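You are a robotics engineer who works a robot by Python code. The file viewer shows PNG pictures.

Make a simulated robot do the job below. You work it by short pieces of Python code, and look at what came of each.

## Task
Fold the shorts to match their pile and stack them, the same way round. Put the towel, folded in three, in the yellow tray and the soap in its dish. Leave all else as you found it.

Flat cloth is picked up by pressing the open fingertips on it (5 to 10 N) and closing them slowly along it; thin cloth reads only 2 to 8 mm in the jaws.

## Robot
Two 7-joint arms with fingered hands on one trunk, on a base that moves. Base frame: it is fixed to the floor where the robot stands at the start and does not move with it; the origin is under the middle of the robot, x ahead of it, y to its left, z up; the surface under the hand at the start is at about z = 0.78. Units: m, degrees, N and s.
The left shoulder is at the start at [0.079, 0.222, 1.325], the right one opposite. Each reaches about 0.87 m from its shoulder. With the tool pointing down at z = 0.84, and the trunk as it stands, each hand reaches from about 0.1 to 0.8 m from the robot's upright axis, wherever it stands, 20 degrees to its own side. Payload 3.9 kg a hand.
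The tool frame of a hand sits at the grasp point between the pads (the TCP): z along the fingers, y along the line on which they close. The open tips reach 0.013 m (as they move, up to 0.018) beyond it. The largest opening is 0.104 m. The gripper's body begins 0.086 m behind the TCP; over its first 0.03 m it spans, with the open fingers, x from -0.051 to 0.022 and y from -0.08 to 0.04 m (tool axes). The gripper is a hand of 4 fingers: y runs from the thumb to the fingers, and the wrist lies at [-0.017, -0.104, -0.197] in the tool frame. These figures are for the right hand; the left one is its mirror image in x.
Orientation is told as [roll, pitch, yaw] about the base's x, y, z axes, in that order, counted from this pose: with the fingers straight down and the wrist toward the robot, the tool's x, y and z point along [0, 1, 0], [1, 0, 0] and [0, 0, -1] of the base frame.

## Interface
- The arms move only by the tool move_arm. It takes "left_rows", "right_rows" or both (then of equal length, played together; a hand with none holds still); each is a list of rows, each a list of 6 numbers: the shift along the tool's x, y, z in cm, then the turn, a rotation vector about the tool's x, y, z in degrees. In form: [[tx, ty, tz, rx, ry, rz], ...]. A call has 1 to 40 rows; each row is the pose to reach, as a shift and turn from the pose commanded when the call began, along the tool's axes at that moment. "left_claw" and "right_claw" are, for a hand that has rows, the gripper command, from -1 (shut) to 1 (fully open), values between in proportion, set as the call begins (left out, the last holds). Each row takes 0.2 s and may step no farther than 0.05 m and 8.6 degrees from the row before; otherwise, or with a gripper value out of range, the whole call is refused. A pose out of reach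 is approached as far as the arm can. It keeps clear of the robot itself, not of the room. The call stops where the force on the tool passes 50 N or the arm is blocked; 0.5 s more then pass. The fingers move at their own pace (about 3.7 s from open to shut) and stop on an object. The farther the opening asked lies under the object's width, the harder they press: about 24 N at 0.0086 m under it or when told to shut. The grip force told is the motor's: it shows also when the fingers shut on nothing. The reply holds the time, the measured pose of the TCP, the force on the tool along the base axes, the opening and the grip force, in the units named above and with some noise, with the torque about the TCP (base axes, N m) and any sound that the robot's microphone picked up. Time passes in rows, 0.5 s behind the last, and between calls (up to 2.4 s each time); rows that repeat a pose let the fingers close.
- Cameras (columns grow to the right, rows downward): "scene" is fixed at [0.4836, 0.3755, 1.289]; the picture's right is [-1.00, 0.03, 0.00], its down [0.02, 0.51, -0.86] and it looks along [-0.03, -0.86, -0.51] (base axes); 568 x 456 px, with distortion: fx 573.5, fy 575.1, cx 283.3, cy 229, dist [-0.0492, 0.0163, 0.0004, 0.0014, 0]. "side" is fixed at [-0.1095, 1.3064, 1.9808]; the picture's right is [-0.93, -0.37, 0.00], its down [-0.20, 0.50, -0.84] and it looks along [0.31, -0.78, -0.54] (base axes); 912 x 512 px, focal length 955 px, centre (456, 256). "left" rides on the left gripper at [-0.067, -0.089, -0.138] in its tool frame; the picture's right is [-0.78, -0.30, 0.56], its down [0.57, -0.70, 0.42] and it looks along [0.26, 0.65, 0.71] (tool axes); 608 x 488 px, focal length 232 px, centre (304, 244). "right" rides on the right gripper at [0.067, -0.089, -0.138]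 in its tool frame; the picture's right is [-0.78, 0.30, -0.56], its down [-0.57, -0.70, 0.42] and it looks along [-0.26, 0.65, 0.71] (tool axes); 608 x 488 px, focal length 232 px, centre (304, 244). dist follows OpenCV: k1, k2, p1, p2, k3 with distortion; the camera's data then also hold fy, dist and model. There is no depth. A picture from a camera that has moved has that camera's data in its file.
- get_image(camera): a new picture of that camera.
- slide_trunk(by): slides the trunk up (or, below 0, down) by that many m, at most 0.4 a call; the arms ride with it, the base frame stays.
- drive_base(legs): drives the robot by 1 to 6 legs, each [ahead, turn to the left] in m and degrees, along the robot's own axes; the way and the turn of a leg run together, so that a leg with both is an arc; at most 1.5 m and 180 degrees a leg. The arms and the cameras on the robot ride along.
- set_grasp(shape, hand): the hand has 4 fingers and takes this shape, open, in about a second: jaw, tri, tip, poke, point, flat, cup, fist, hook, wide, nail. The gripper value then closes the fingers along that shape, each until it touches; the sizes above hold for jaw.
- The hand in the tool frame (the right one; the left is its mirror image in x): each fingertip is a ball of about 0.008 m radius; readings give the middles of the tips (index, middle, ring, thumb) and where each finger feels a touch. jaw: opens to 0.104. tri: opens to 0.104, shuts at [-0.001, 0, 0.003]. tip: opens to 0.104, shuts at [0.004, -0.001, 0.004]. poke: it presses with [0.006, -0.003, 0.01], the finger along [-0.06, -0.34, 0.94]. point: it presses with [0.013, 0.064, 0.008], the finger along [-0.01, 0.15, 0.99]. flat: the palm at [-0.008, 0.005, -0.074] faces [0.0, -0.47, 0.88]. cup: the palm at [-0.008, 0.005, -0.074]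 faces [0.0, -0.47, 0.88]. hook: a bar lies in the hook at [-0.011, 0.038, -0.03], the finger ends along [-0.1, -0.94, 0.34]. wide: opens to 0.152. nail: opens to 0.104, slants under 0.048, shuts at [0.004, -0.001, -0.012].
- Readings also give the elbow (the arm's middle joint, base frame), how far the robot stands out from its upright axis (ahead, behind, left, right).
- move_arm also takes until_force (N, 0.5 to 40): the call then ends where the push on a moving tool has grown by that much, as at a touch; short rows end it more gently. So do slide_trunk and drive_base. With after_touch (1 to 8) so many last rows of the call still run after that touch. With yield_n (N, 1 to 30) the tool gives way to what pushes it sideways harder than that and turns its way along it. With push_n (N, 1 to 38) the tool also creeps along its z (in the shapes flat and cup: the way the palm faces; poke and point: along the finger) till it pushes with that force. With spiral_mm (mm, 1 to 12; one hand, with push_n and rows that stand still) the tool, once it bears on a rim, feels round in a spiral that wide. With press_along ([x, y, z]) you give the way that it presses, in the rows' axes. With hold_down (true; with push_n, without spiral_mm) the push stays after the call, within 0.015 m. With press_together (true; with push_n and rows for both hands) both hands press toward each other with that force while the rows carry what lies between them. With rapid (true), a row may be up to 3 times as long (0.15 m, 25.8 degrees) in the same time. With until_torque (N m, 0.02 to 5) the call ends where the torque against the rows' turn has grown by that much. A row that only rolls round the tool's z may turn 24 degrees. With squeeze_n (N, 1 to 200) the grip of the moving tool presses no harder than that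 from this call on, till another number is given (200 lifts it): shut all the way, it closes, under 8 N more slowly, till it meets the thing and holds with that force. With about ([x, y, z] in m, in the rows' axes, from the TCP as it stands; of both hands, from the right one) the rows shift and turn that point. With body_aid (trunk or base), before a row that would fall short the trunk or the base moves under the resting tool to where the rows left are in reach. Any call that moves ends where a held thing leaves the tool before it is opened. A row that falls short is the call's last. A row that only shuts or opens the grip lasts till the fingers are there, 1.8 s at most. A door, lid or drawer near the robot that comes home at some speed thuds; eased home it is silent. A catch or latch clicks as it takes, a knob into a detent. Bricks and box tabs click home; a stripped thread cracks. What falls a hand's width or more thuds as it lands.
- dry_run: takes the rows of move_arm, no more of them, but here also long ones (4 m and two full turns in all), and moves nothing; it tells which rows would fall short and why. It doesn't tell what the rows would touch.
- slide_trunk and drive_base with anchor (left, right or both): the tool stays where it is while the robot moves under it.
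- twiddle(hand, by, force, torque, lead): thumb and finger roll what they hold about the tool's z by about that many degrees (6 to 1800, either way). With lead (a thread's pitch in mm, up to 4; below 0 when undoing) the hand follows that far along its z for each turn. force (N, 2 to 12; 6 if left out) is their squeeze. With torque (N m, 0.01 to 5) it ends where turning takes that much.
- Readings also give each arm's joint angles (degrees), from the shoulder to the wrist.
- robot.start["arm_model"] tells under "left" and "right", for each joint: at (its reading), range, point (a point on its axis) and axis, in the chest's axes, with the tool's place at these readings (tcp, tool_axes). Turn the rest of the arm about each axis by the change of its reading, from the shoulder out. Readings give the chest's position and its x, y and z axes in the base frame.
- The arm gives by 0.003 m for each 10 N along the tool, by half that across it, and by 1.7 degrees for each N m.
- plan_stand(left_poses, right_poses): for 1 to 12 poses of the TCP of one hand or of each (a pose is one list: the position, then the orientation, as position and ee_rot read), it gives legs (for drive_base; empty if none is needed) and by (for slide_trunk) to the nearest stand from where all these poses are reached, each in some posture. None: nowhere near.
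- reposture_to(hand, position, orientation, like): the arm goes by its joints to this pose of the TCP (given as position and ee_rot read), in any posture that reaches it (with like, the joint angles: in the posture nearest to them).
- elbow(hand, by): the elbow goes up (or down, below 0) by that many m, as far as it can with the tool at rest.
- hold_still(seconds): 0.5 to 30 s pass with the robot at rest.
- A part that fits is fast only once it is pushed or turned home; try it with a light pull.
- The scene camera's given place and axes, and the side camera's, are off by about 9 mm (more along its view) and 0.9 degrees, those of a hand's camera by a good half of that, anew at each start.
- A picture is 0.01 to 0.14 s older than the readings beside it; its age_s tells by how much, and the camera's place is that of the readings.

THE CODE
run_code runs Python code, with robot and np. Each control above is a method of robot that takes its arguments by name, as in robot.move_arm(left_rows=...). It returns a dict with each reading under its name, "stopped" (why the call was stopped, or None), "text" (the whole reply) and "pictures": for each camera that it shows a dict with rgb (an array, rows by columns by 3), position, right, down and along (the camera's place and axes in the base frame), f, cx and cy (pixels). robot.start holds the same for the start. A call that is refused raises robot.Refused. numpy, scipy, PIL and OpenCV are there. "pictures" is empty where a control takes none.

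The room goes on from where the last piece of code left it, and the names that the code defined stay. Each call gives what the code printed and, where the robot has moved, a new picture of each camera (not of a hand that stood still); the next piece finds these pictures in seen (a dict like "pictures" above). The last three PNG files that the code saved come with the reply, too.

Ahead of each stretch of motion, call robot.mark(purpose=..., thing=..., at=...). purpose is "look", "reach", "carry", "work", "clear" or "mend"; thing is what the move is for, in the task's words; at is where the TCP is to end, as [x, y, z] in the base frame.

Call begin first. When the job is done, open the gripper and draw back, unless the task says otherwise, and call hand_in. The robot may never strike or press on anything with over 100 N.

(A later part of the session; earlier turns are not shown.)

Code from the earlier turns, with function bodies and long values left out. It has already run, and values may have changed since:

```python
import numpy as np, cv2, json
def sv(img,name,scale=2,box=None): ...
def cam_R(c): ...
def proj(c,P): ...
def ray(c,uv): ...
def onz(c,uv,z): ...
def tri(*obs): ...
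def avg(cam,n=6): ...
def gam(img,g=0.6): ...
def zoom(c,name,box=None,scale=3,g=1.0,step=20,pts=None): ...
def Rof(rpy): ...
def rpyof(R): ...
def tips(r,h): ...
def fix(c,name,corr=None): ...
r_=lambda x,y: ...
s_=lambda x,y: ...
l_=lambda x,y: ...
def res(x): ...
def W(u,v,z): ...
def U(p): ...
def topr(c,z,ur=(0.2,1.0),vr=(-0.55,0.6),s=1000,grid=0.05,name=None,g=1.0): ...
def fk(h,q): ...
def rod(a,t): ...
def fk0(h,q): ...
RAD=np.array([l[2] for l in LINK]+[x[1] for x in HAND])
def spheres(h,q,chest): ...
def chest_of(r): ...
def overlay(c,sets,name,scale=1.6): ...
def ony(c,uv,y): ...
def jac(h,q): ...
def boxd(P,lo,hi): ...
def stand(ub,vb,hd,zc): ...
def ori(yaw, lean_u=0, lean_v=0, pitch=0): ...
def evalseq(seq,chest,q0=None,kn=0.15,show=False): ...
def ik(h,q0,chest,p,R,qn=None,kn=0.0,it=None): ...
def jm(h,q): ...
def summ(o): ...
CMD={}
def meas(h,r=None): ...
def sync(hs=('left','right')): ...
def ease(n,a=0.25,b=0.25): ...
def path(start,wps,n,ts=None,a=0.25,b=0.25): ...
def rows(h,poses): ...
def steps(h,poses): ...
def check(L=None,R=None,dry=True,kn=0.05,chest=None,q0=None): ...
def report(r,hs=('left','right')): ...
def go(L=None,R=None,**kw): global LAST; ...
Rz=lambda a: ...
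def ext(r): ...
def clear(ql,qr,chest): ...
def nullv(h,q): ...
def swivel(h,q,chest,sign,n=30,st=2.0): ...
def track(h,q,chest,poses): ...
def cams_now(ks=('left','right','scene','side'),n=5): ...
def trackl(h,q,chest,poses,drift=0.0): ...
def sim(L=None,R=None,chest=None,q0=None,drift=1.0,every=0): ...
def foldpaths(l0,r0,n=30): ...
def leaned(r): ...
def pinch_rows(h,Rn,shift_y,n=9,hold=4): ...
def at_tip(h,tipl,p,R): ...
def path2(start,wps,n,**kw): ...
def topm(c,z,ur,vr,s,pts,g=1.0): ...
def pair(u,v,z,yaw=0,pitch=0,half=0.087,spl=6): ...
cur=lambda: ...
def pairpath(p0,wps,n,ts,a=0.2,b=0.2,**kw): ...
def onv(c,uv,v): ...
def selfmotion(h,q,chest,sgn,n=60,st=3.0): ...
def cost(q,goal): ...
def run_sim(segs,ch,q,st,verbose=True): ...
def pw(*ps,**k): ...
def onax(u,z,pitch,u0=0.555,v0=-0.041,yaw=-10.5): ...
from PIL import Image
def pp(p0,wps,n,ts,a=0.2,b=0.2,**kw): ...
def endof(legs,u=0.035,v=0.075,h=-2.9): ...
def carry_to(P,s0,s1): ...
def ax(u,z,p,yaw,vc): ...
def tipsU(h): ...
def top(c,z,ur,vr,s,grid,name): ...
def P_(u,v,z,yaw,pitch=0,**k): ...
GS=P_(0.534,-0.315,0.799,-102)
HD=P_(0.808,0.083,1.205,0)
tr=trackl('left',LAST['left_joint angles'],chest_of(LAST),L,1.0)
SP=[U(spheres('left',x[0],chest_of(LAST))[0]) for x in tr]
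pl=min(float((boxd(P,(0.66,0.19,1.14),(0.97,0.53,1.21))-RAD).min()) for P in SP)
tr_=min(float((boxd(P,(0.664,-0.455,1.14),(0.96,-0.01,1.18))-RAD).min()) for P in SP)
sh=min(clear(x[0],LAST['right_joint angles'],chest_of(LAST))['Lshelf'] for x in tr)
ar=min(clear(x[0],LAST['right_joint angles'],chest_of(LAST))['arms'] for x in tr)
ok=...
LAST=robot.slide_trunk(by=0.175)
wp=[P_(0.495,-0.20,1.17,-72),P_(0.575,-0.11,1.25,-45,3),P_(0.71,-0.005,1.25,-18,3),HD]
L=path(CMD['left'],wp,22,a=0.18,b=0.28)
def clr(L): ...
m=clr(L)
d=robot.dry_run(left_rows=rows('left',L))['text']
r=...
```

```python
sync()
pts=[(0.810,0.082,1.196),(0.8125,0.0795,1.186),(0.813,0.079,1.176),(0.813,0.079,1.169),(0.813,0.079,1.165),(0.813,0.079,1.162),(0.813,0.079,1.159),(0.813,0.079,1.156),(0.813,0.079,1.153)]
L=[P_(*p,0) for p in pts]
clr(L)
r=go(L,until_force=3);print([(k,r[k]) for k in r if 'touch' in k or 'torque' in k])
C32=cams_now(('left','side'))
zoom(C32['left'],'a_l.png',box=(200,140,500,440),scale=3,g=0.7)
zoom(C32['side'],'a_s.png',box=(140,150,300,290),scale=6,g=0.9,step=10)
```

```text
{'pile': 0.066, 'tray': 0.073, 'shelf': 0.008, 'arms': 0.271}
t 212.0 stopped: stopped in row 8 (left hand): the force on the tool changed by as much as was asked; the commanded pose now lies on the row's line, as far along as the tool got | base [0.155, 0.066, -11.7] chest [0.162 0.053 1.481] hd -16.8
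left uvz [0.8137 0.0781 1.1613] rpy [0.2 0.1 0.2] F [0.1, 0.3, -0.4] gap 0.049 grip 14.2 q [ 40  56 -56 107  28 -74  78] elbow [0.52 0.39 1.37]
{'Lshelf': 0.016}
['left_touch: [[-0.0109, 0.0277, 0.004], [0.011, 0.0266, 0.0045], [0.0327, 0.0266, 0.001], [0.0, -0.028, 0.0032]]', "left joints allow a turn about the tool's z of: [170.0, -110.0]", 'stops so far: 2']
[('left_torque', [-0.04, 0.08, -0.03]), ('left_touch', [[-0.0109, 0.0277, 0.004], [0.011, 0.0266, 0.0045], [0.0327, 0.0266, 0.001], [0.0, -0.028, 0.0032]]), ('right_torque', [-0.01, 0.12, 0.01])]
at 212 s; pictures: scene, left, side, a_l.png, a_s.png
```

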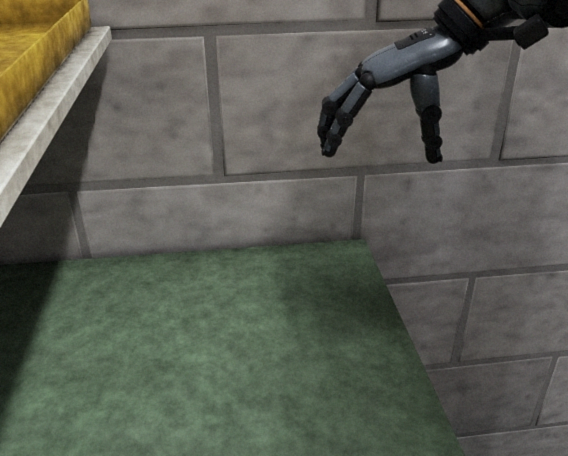

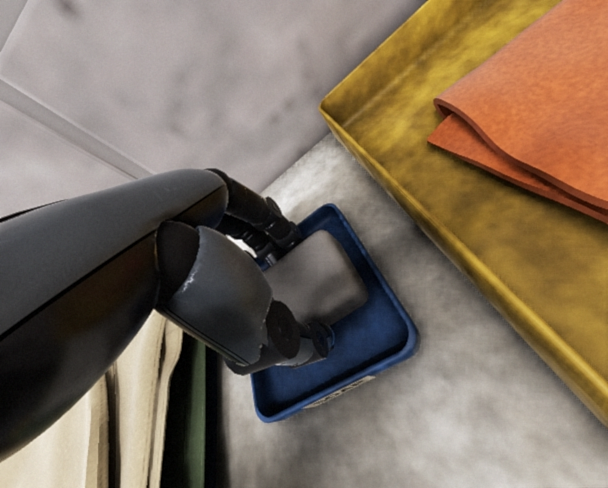

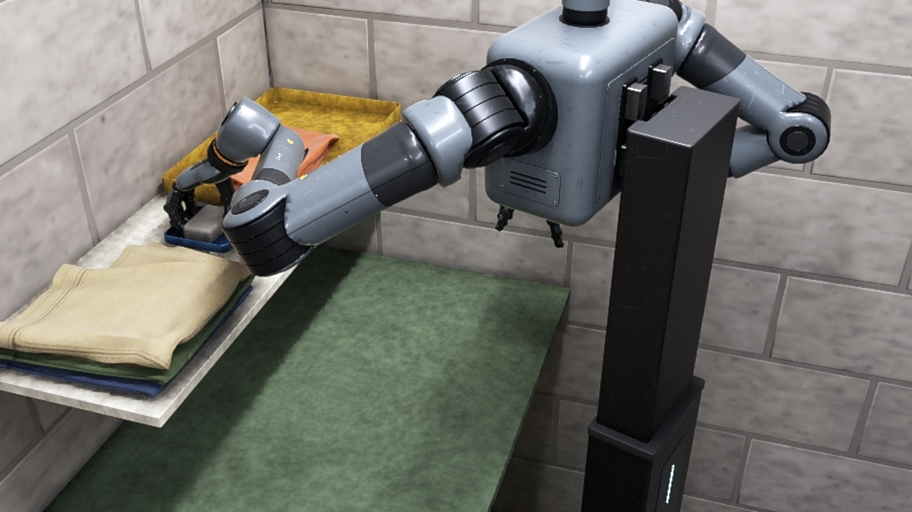

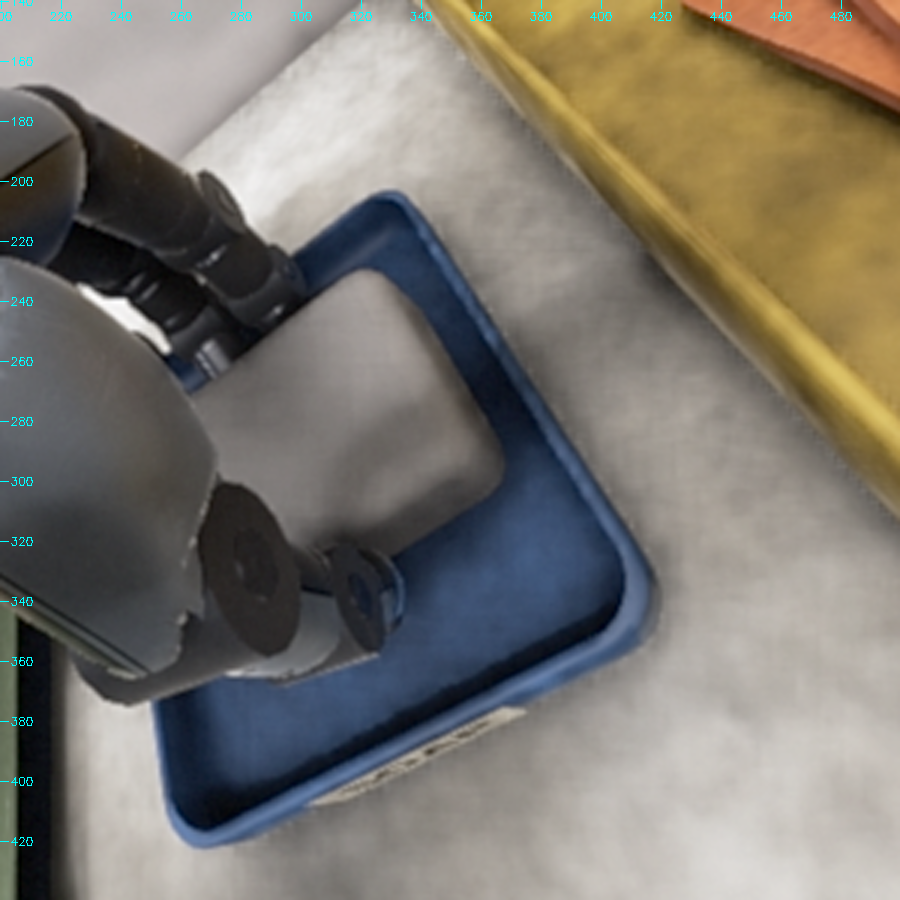

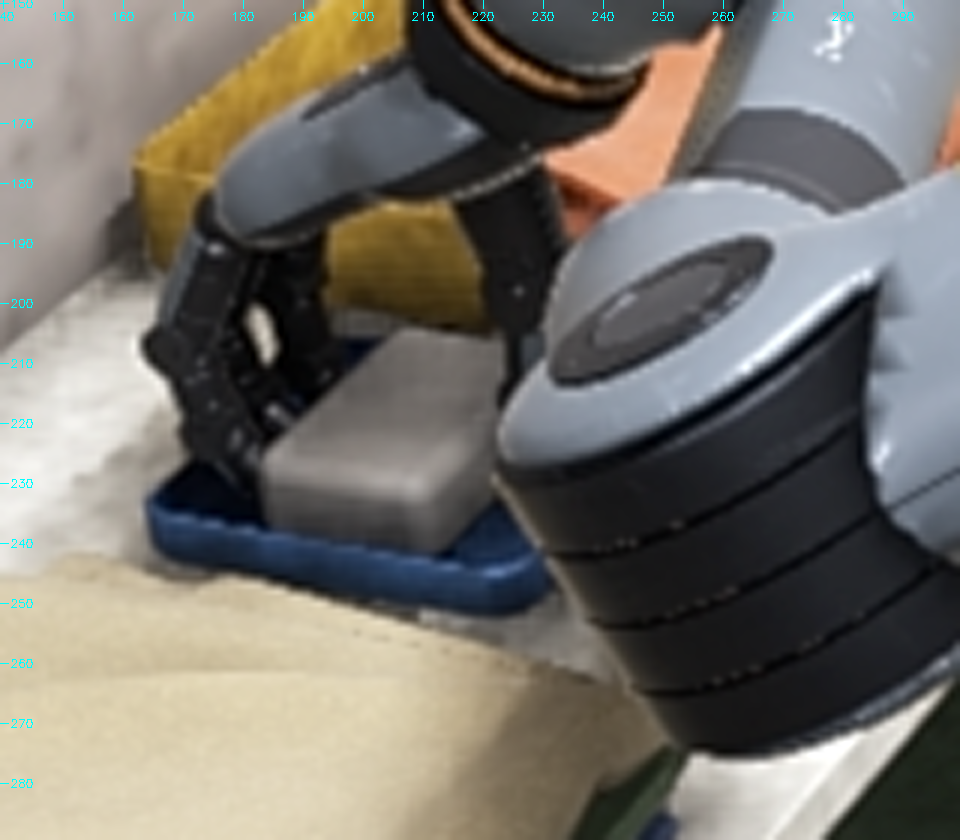

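```python
sync()
robot.mark(purpose='clear',thing='soap',at=[float(x) for x in W(0.52,0.09,1.19)])
c0=CMD['left']
L=[c0]*3+path(c0,[P_(0.8125,0.079,1.19,0),P_(0.795,0.079,1.225,0)],6,[0.45,1],a=0.35,b=0.25)
r=go(L,left_claw=0.27);print([(k,r[k]) for k in r if 'touch' in k])
assert r['stopped'] is None and r['left_finger_gap']>0.06
L=path(CMD['left'],[P_(0.66,0.08,1.245,-8,3),P_(0.52,0.09,1.19,-18,3)],12,[0.48,1],a=0.2,b=0.35)
print(steps('left',L));sim(L,None,drift=1.0);m=clr(L)
d=robot.dry_run(left_rows=rows('left',L))['text'];print(d[:30])
if d.startswith('every row') and m>0.025:
    r=go(L,left_claw=1)
C33=cams_now()
zoom(C33['side'],'a_s.png',box=(0,70,420,440),scale=3,g=0.9,step=20)
Image.fromarray(topr(C33['side'],1.16,ur=(0.6,1.0),vr=(-0.48,0.56),s=1500)).save('a_top.png')
```

```text
t 215.1 stopped: None | base [0.155, 0.066, -11.7] chest [0.161 0.053 1.481] hd -16.8
left uvz [0.7937 0.0802 1.2249] rpy [-0.1 -0.1 -0.2] F [0.2, 0.4, -0.2] gap 0.0658 grip 0.1 q [ 41  61 -50 117  34 -82  77] elbow [0.53 0.41 1.39]
{}
["left joints allow a turn about the tool's z of: [230.0, -100.0]", 'stops so far: 2']
[]
(np.float64(0.0299), np.float64(2.0))
err 0.170 0.000 margin 1 2 {'Lshelf': (-0.002, 11)} [ -3  75 -54 143  -7 -82  81] [-63  25 -19 138  -6 -29  13]
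{'pile': -0.028, 'tray': 0.095, 'shelf': -0.002, 'arms': 0.271}
left hand would fall short: ro
at 215 s; pictures: scene, left, side, a_s.png, a_top.png
```

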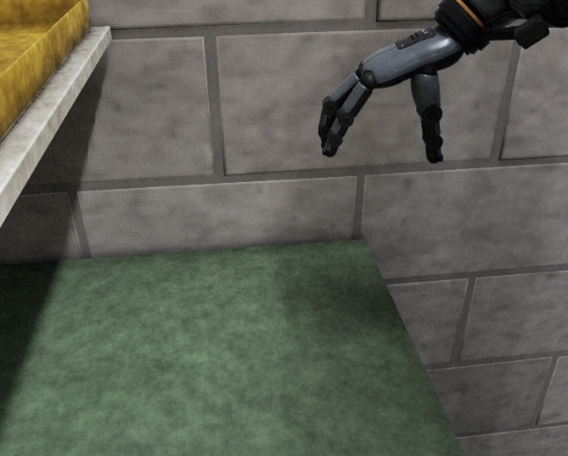

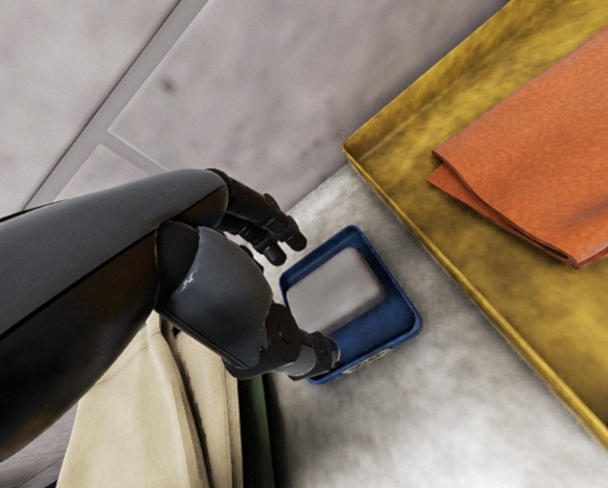

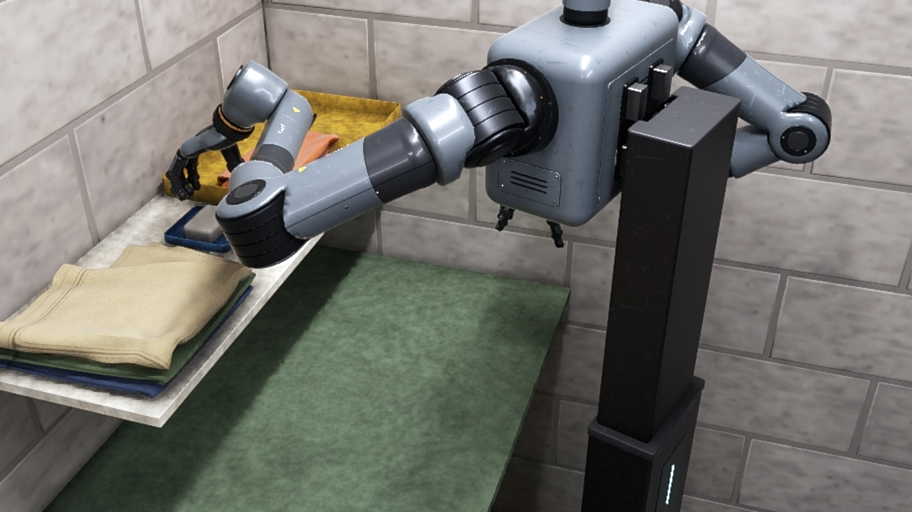

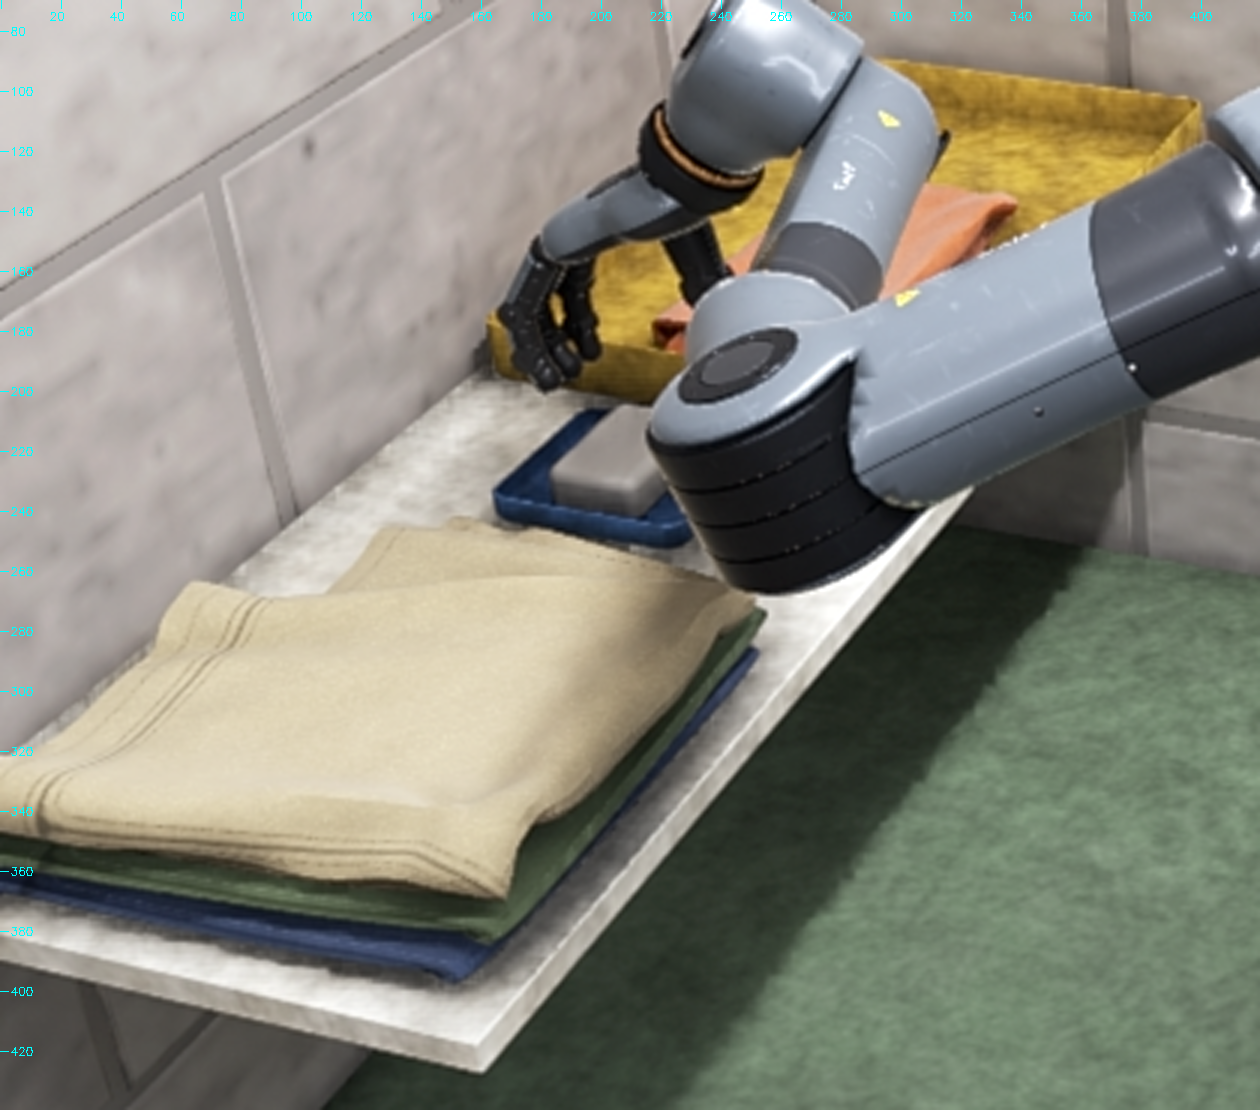

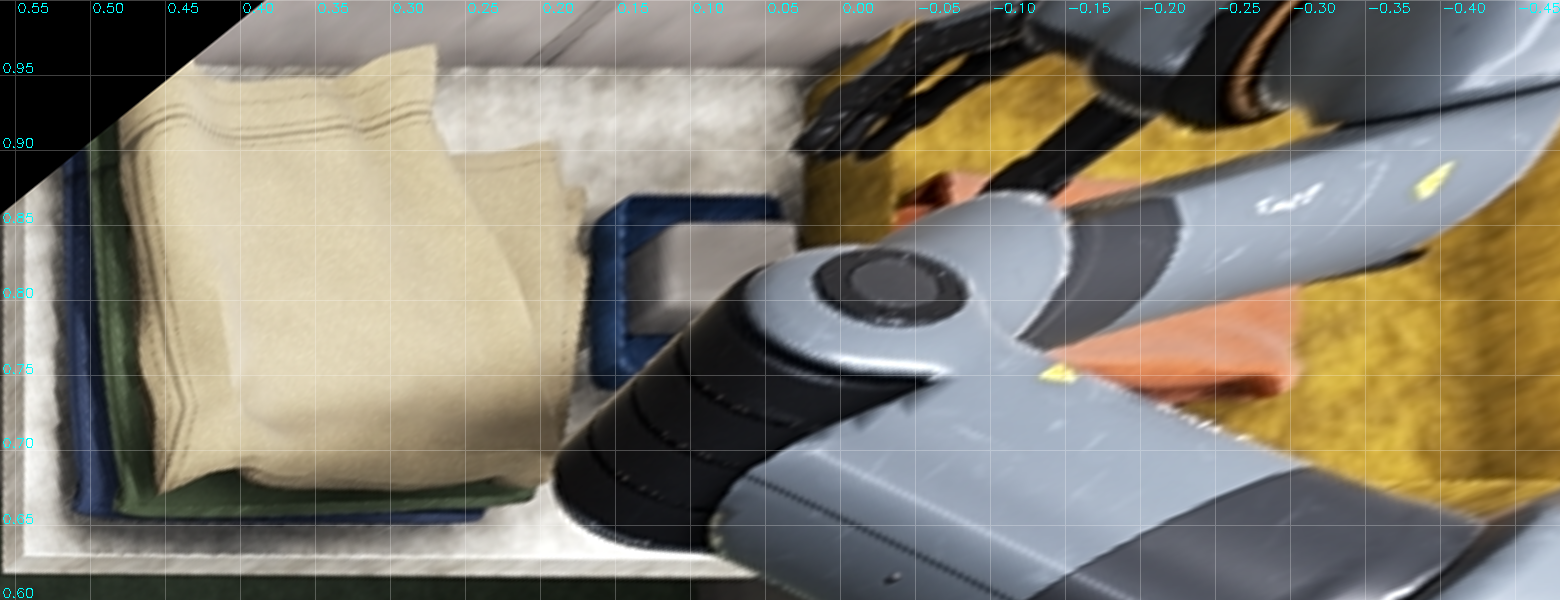

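```python
L=path(CMD['left'],[P_(0.68,0.0,1.25,-18,0),P_(0.565,-0.06,1.225,-36,0),P_(0.50,-0.05,1.11,-42,0)],15,[0.36,0.68,1],a=0.2,b=0.35)
print(steps('left',L));sim(L,None,drift=1.0);m=clr(L)
d=robot.dry_run(left_rows=rows('left',L))['text'];print(d[:130])
if d.startswith('every row') and m>0.025:
    robot.mark(purpose='clear',thing='soap',at=[float(x) for x in W(0.50,-0.05,1.11)])
    r=go(L,left_claw=1)
    C33=cams_now()
    zoom(C33['side'],'a_s.png',box=(0,70,420,440),scale=3,g=0.9,step=20)
    Image.fromarray(topr(C33['side'],1.16,ur=(0.6,1.0),vr=(-0.48,0.56),s=1500)).save('a_top.png')
```

```text
(np.float64(0.039), np.float64(5.4))
err 0.000 0.000 margin 2 2 {'Lbody': (0.054, 11)} [ 34  48 -85 135   0 -76  76] [-63  25 -19 138  -6 -29  13]
{'pile': 0.088, 'tray': 0.062, 'shelf': 0.071, 'arms': 0.162}
every row is in reach
left fingertips at the last pose, as now bent (base frame): [[0.528, -0.037, 1.106], [0.541, -0.021, 1.106],
t 218.6 stopped: None | base [0.155, 0.066, -11.7] chest [0.162 0.053 1.481] hd -16.8
left uvz [ 0.4994 -0.0491  1.1096] rpy [  0.   -0.2 -41.8] F [0.3, 0.1, -0.1] gap 0.0936 grip 0.0 q [ 33  48 -85 136   0 -76  76] elbow [0.5  0.38 1.31]
{}
["left joints allow a turn about the tool's z of: [80.0, -50.0]", 'stops so far: 2']
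at 219 s; pictures: scene, left, side, a_s.png, a_top.png
```

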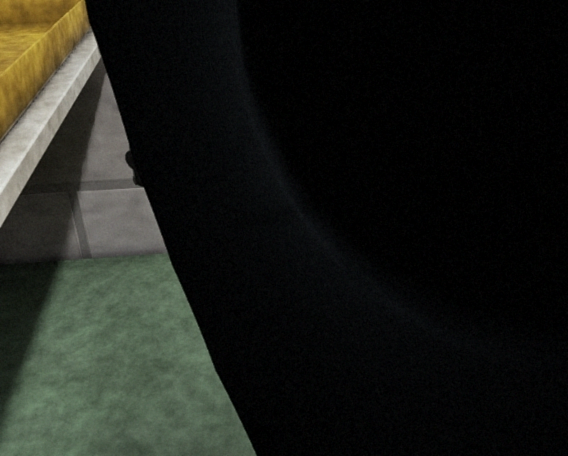

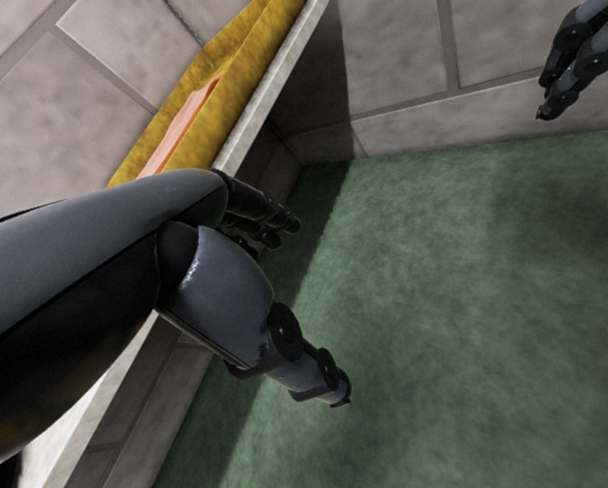

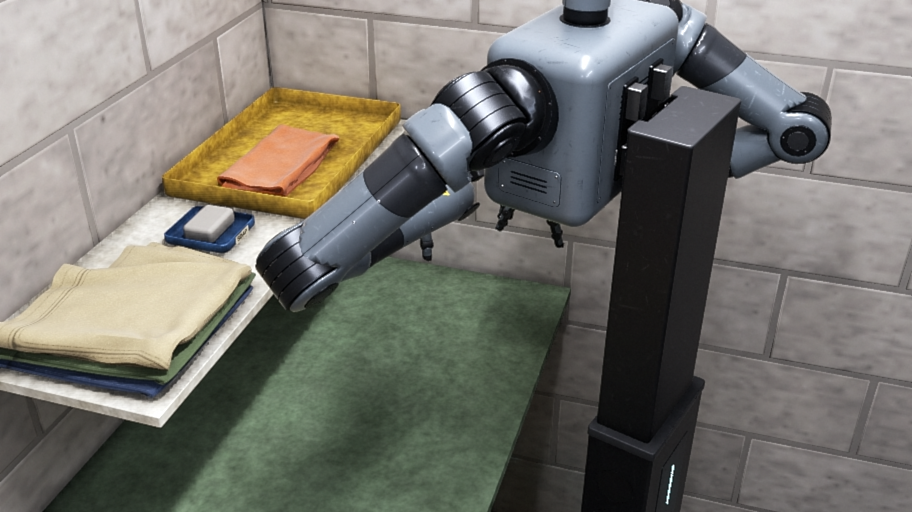

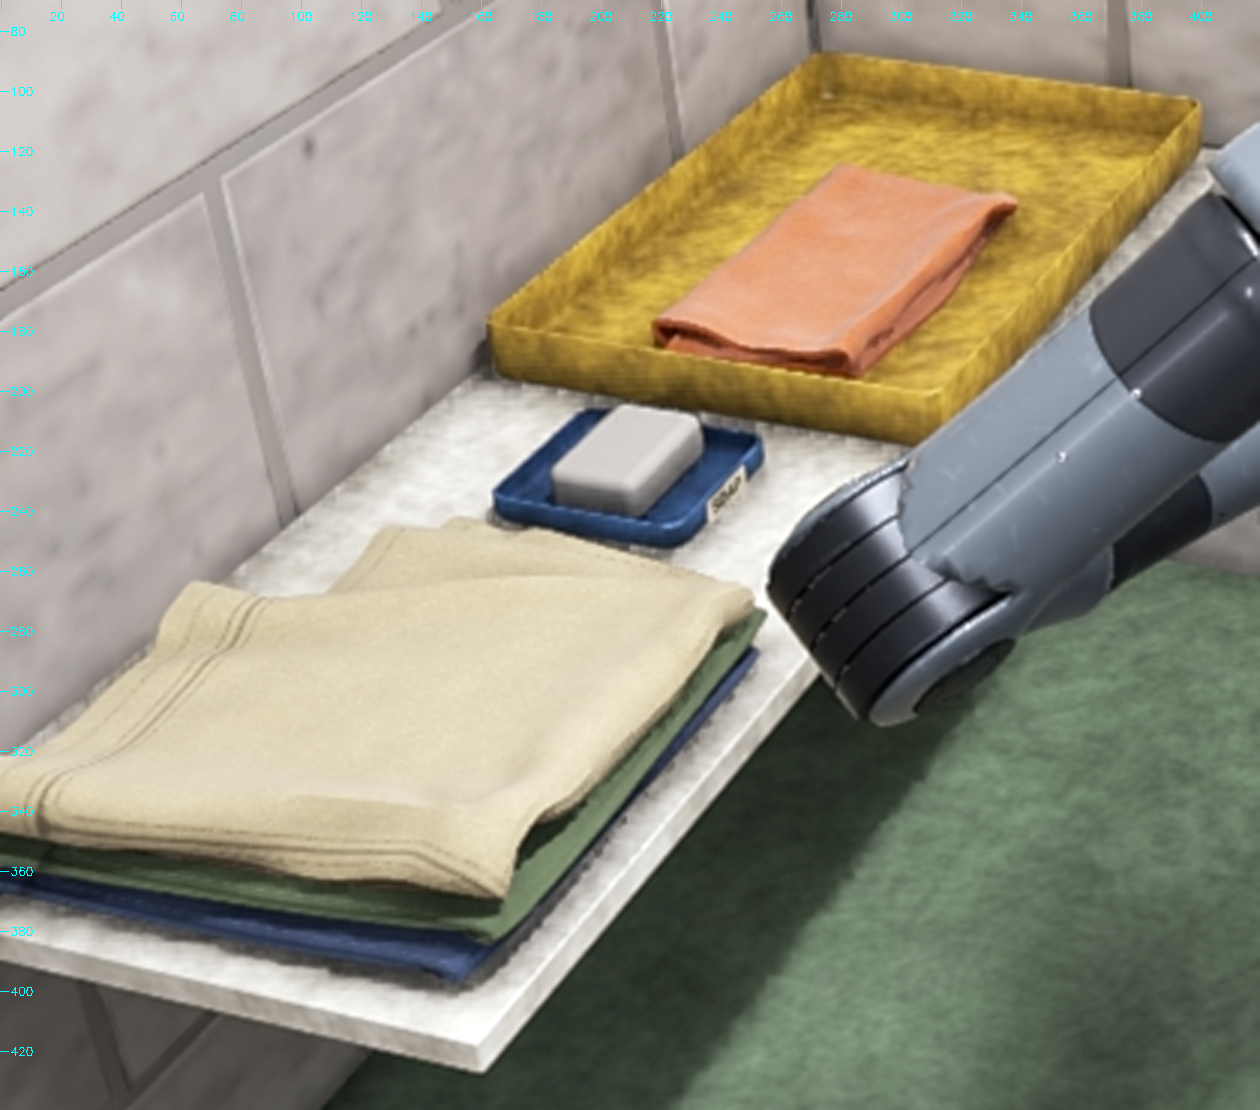

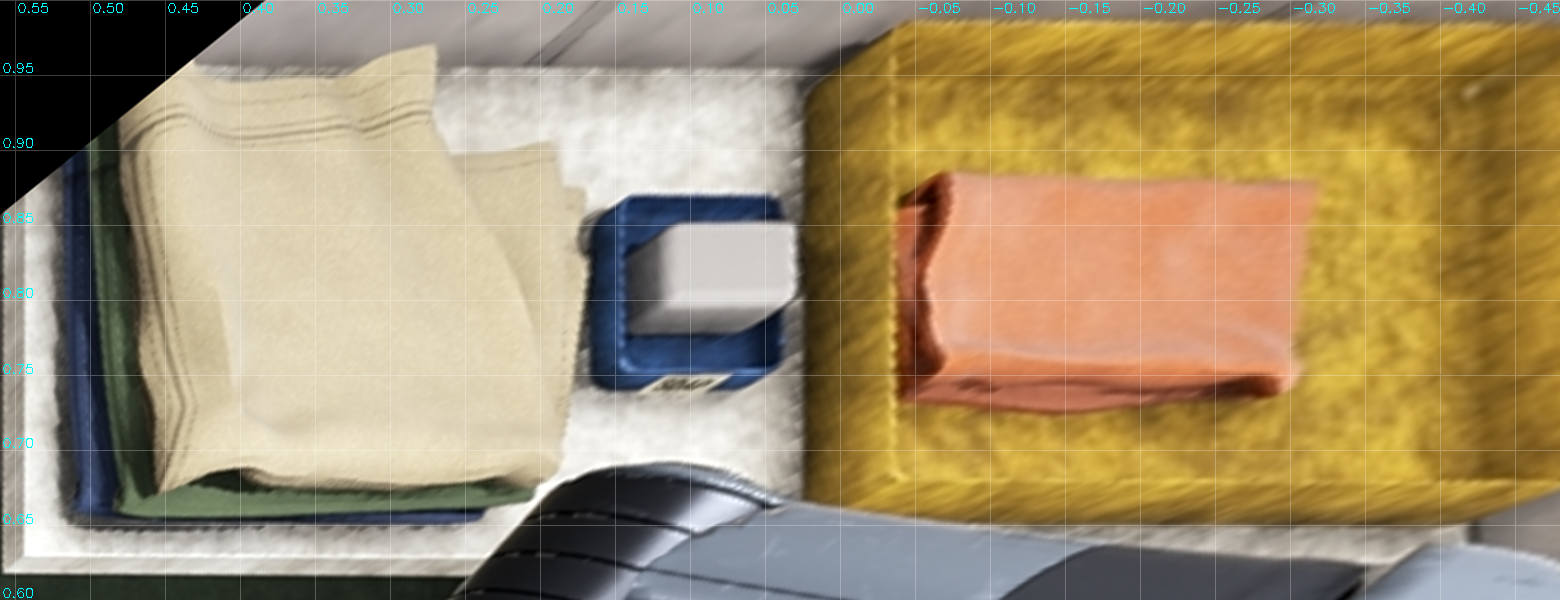

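```python
a=robot.start['pictures']['side']['rgb'];b=cams_now(('side',))['side']['rgb']
im=np.vstack([np.uint8(a),np.uint8(b)])
Image.fromarray(im).resize((1368,1536)).save('a_cmp.png')
report(LAST)
```

```text
t 218.6 stopped: None | base [0.155, 0.066, -11.7] chest [0.162 0.053 1.481] hd -16.8
left uvz [ 0.4994 -0.0491  1.1096] rpy [  0.   -0.2 -41.8] F [0.3, 0.1, -0.1] gap 0.0936 grip 0.0 q [ 33  48 -85 136   0 -76  76] elbow [0.5  0.38 1.31]
right uvz [ 0.3258 -0.2552  1.0334] rpy [ 0.1 -5.  -9.9] F [0.9, 0.0, -0.1] gap 0.1006 grip 0.0 q [-63  25 -19 138  -6 -29  13] elbow [-0.11 -0.17  1.35]
{}
["left joints allow a turn about the tool's z of: [80.0, -50.0]", 'stops so far: 2']
at 221 s; pictures: a_cmp.png
```

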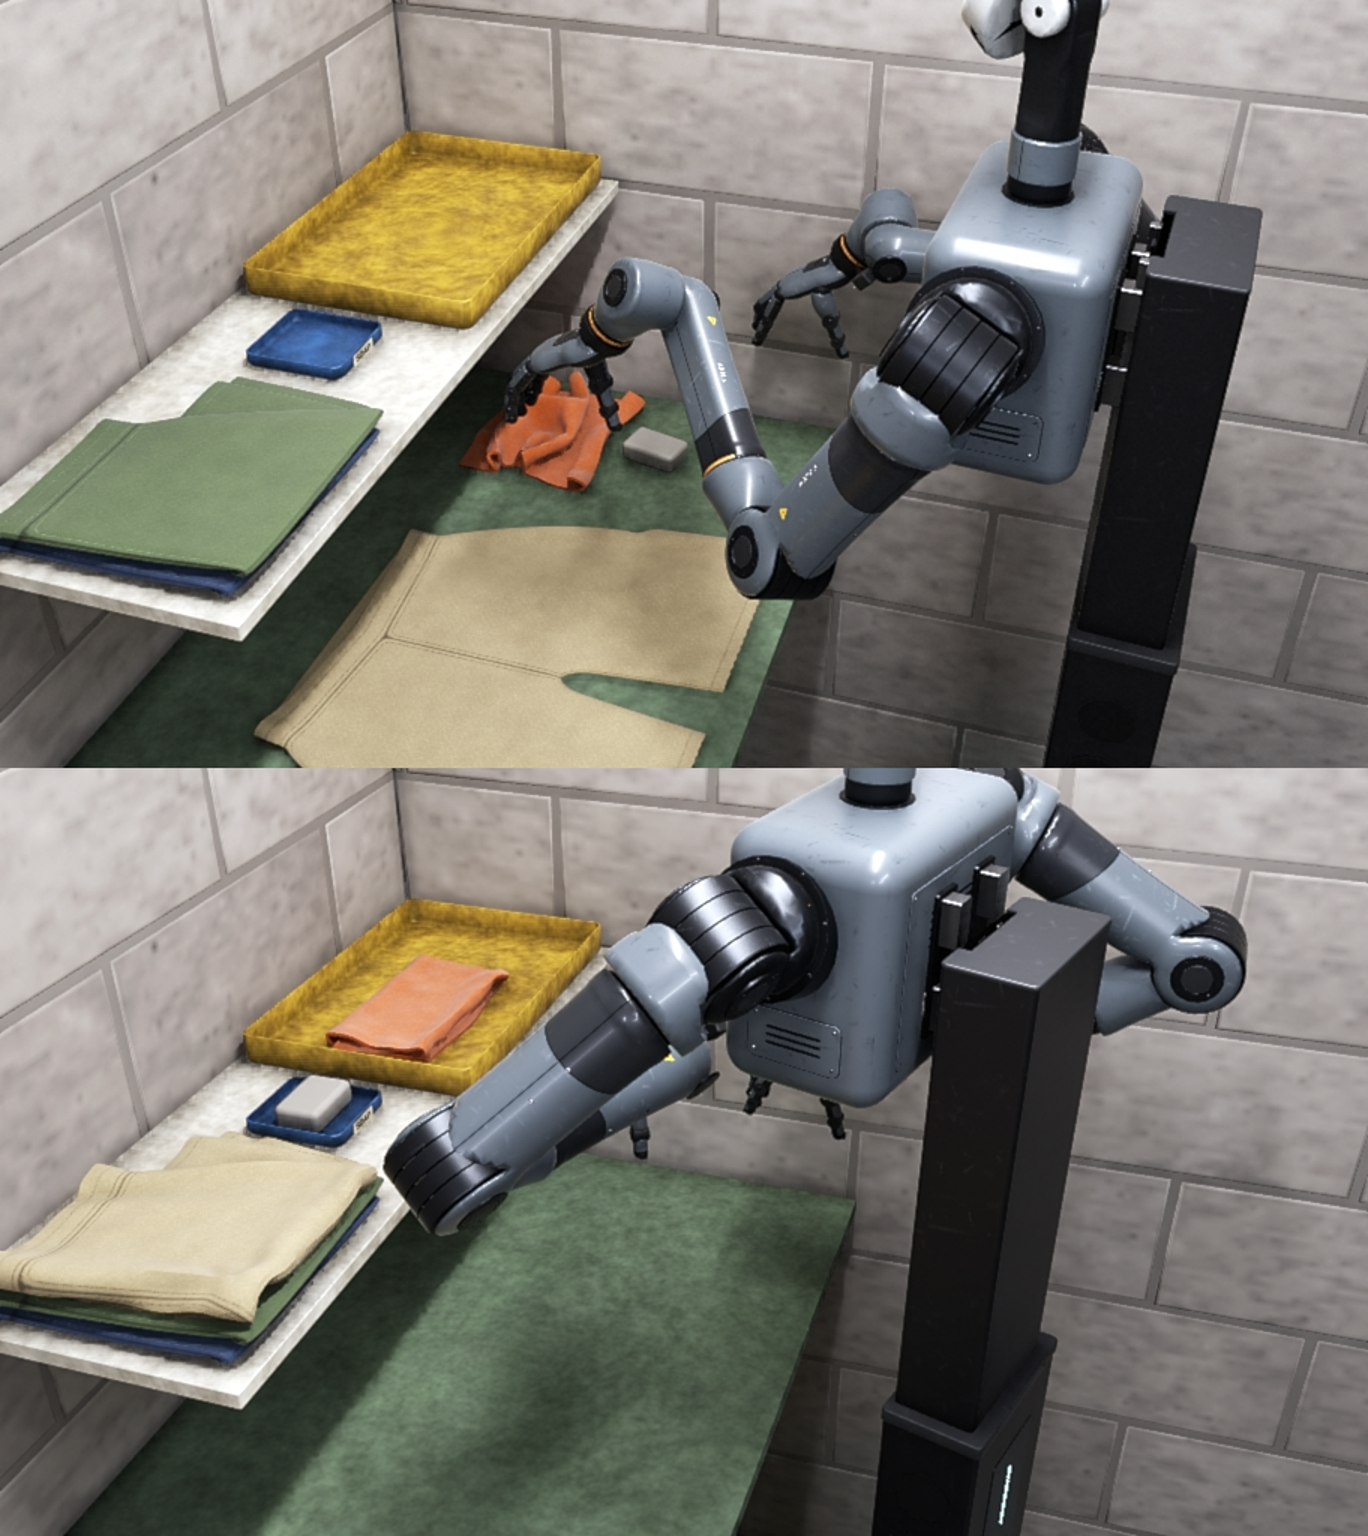

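Request:
hand_in()

```text
Handed in.
```

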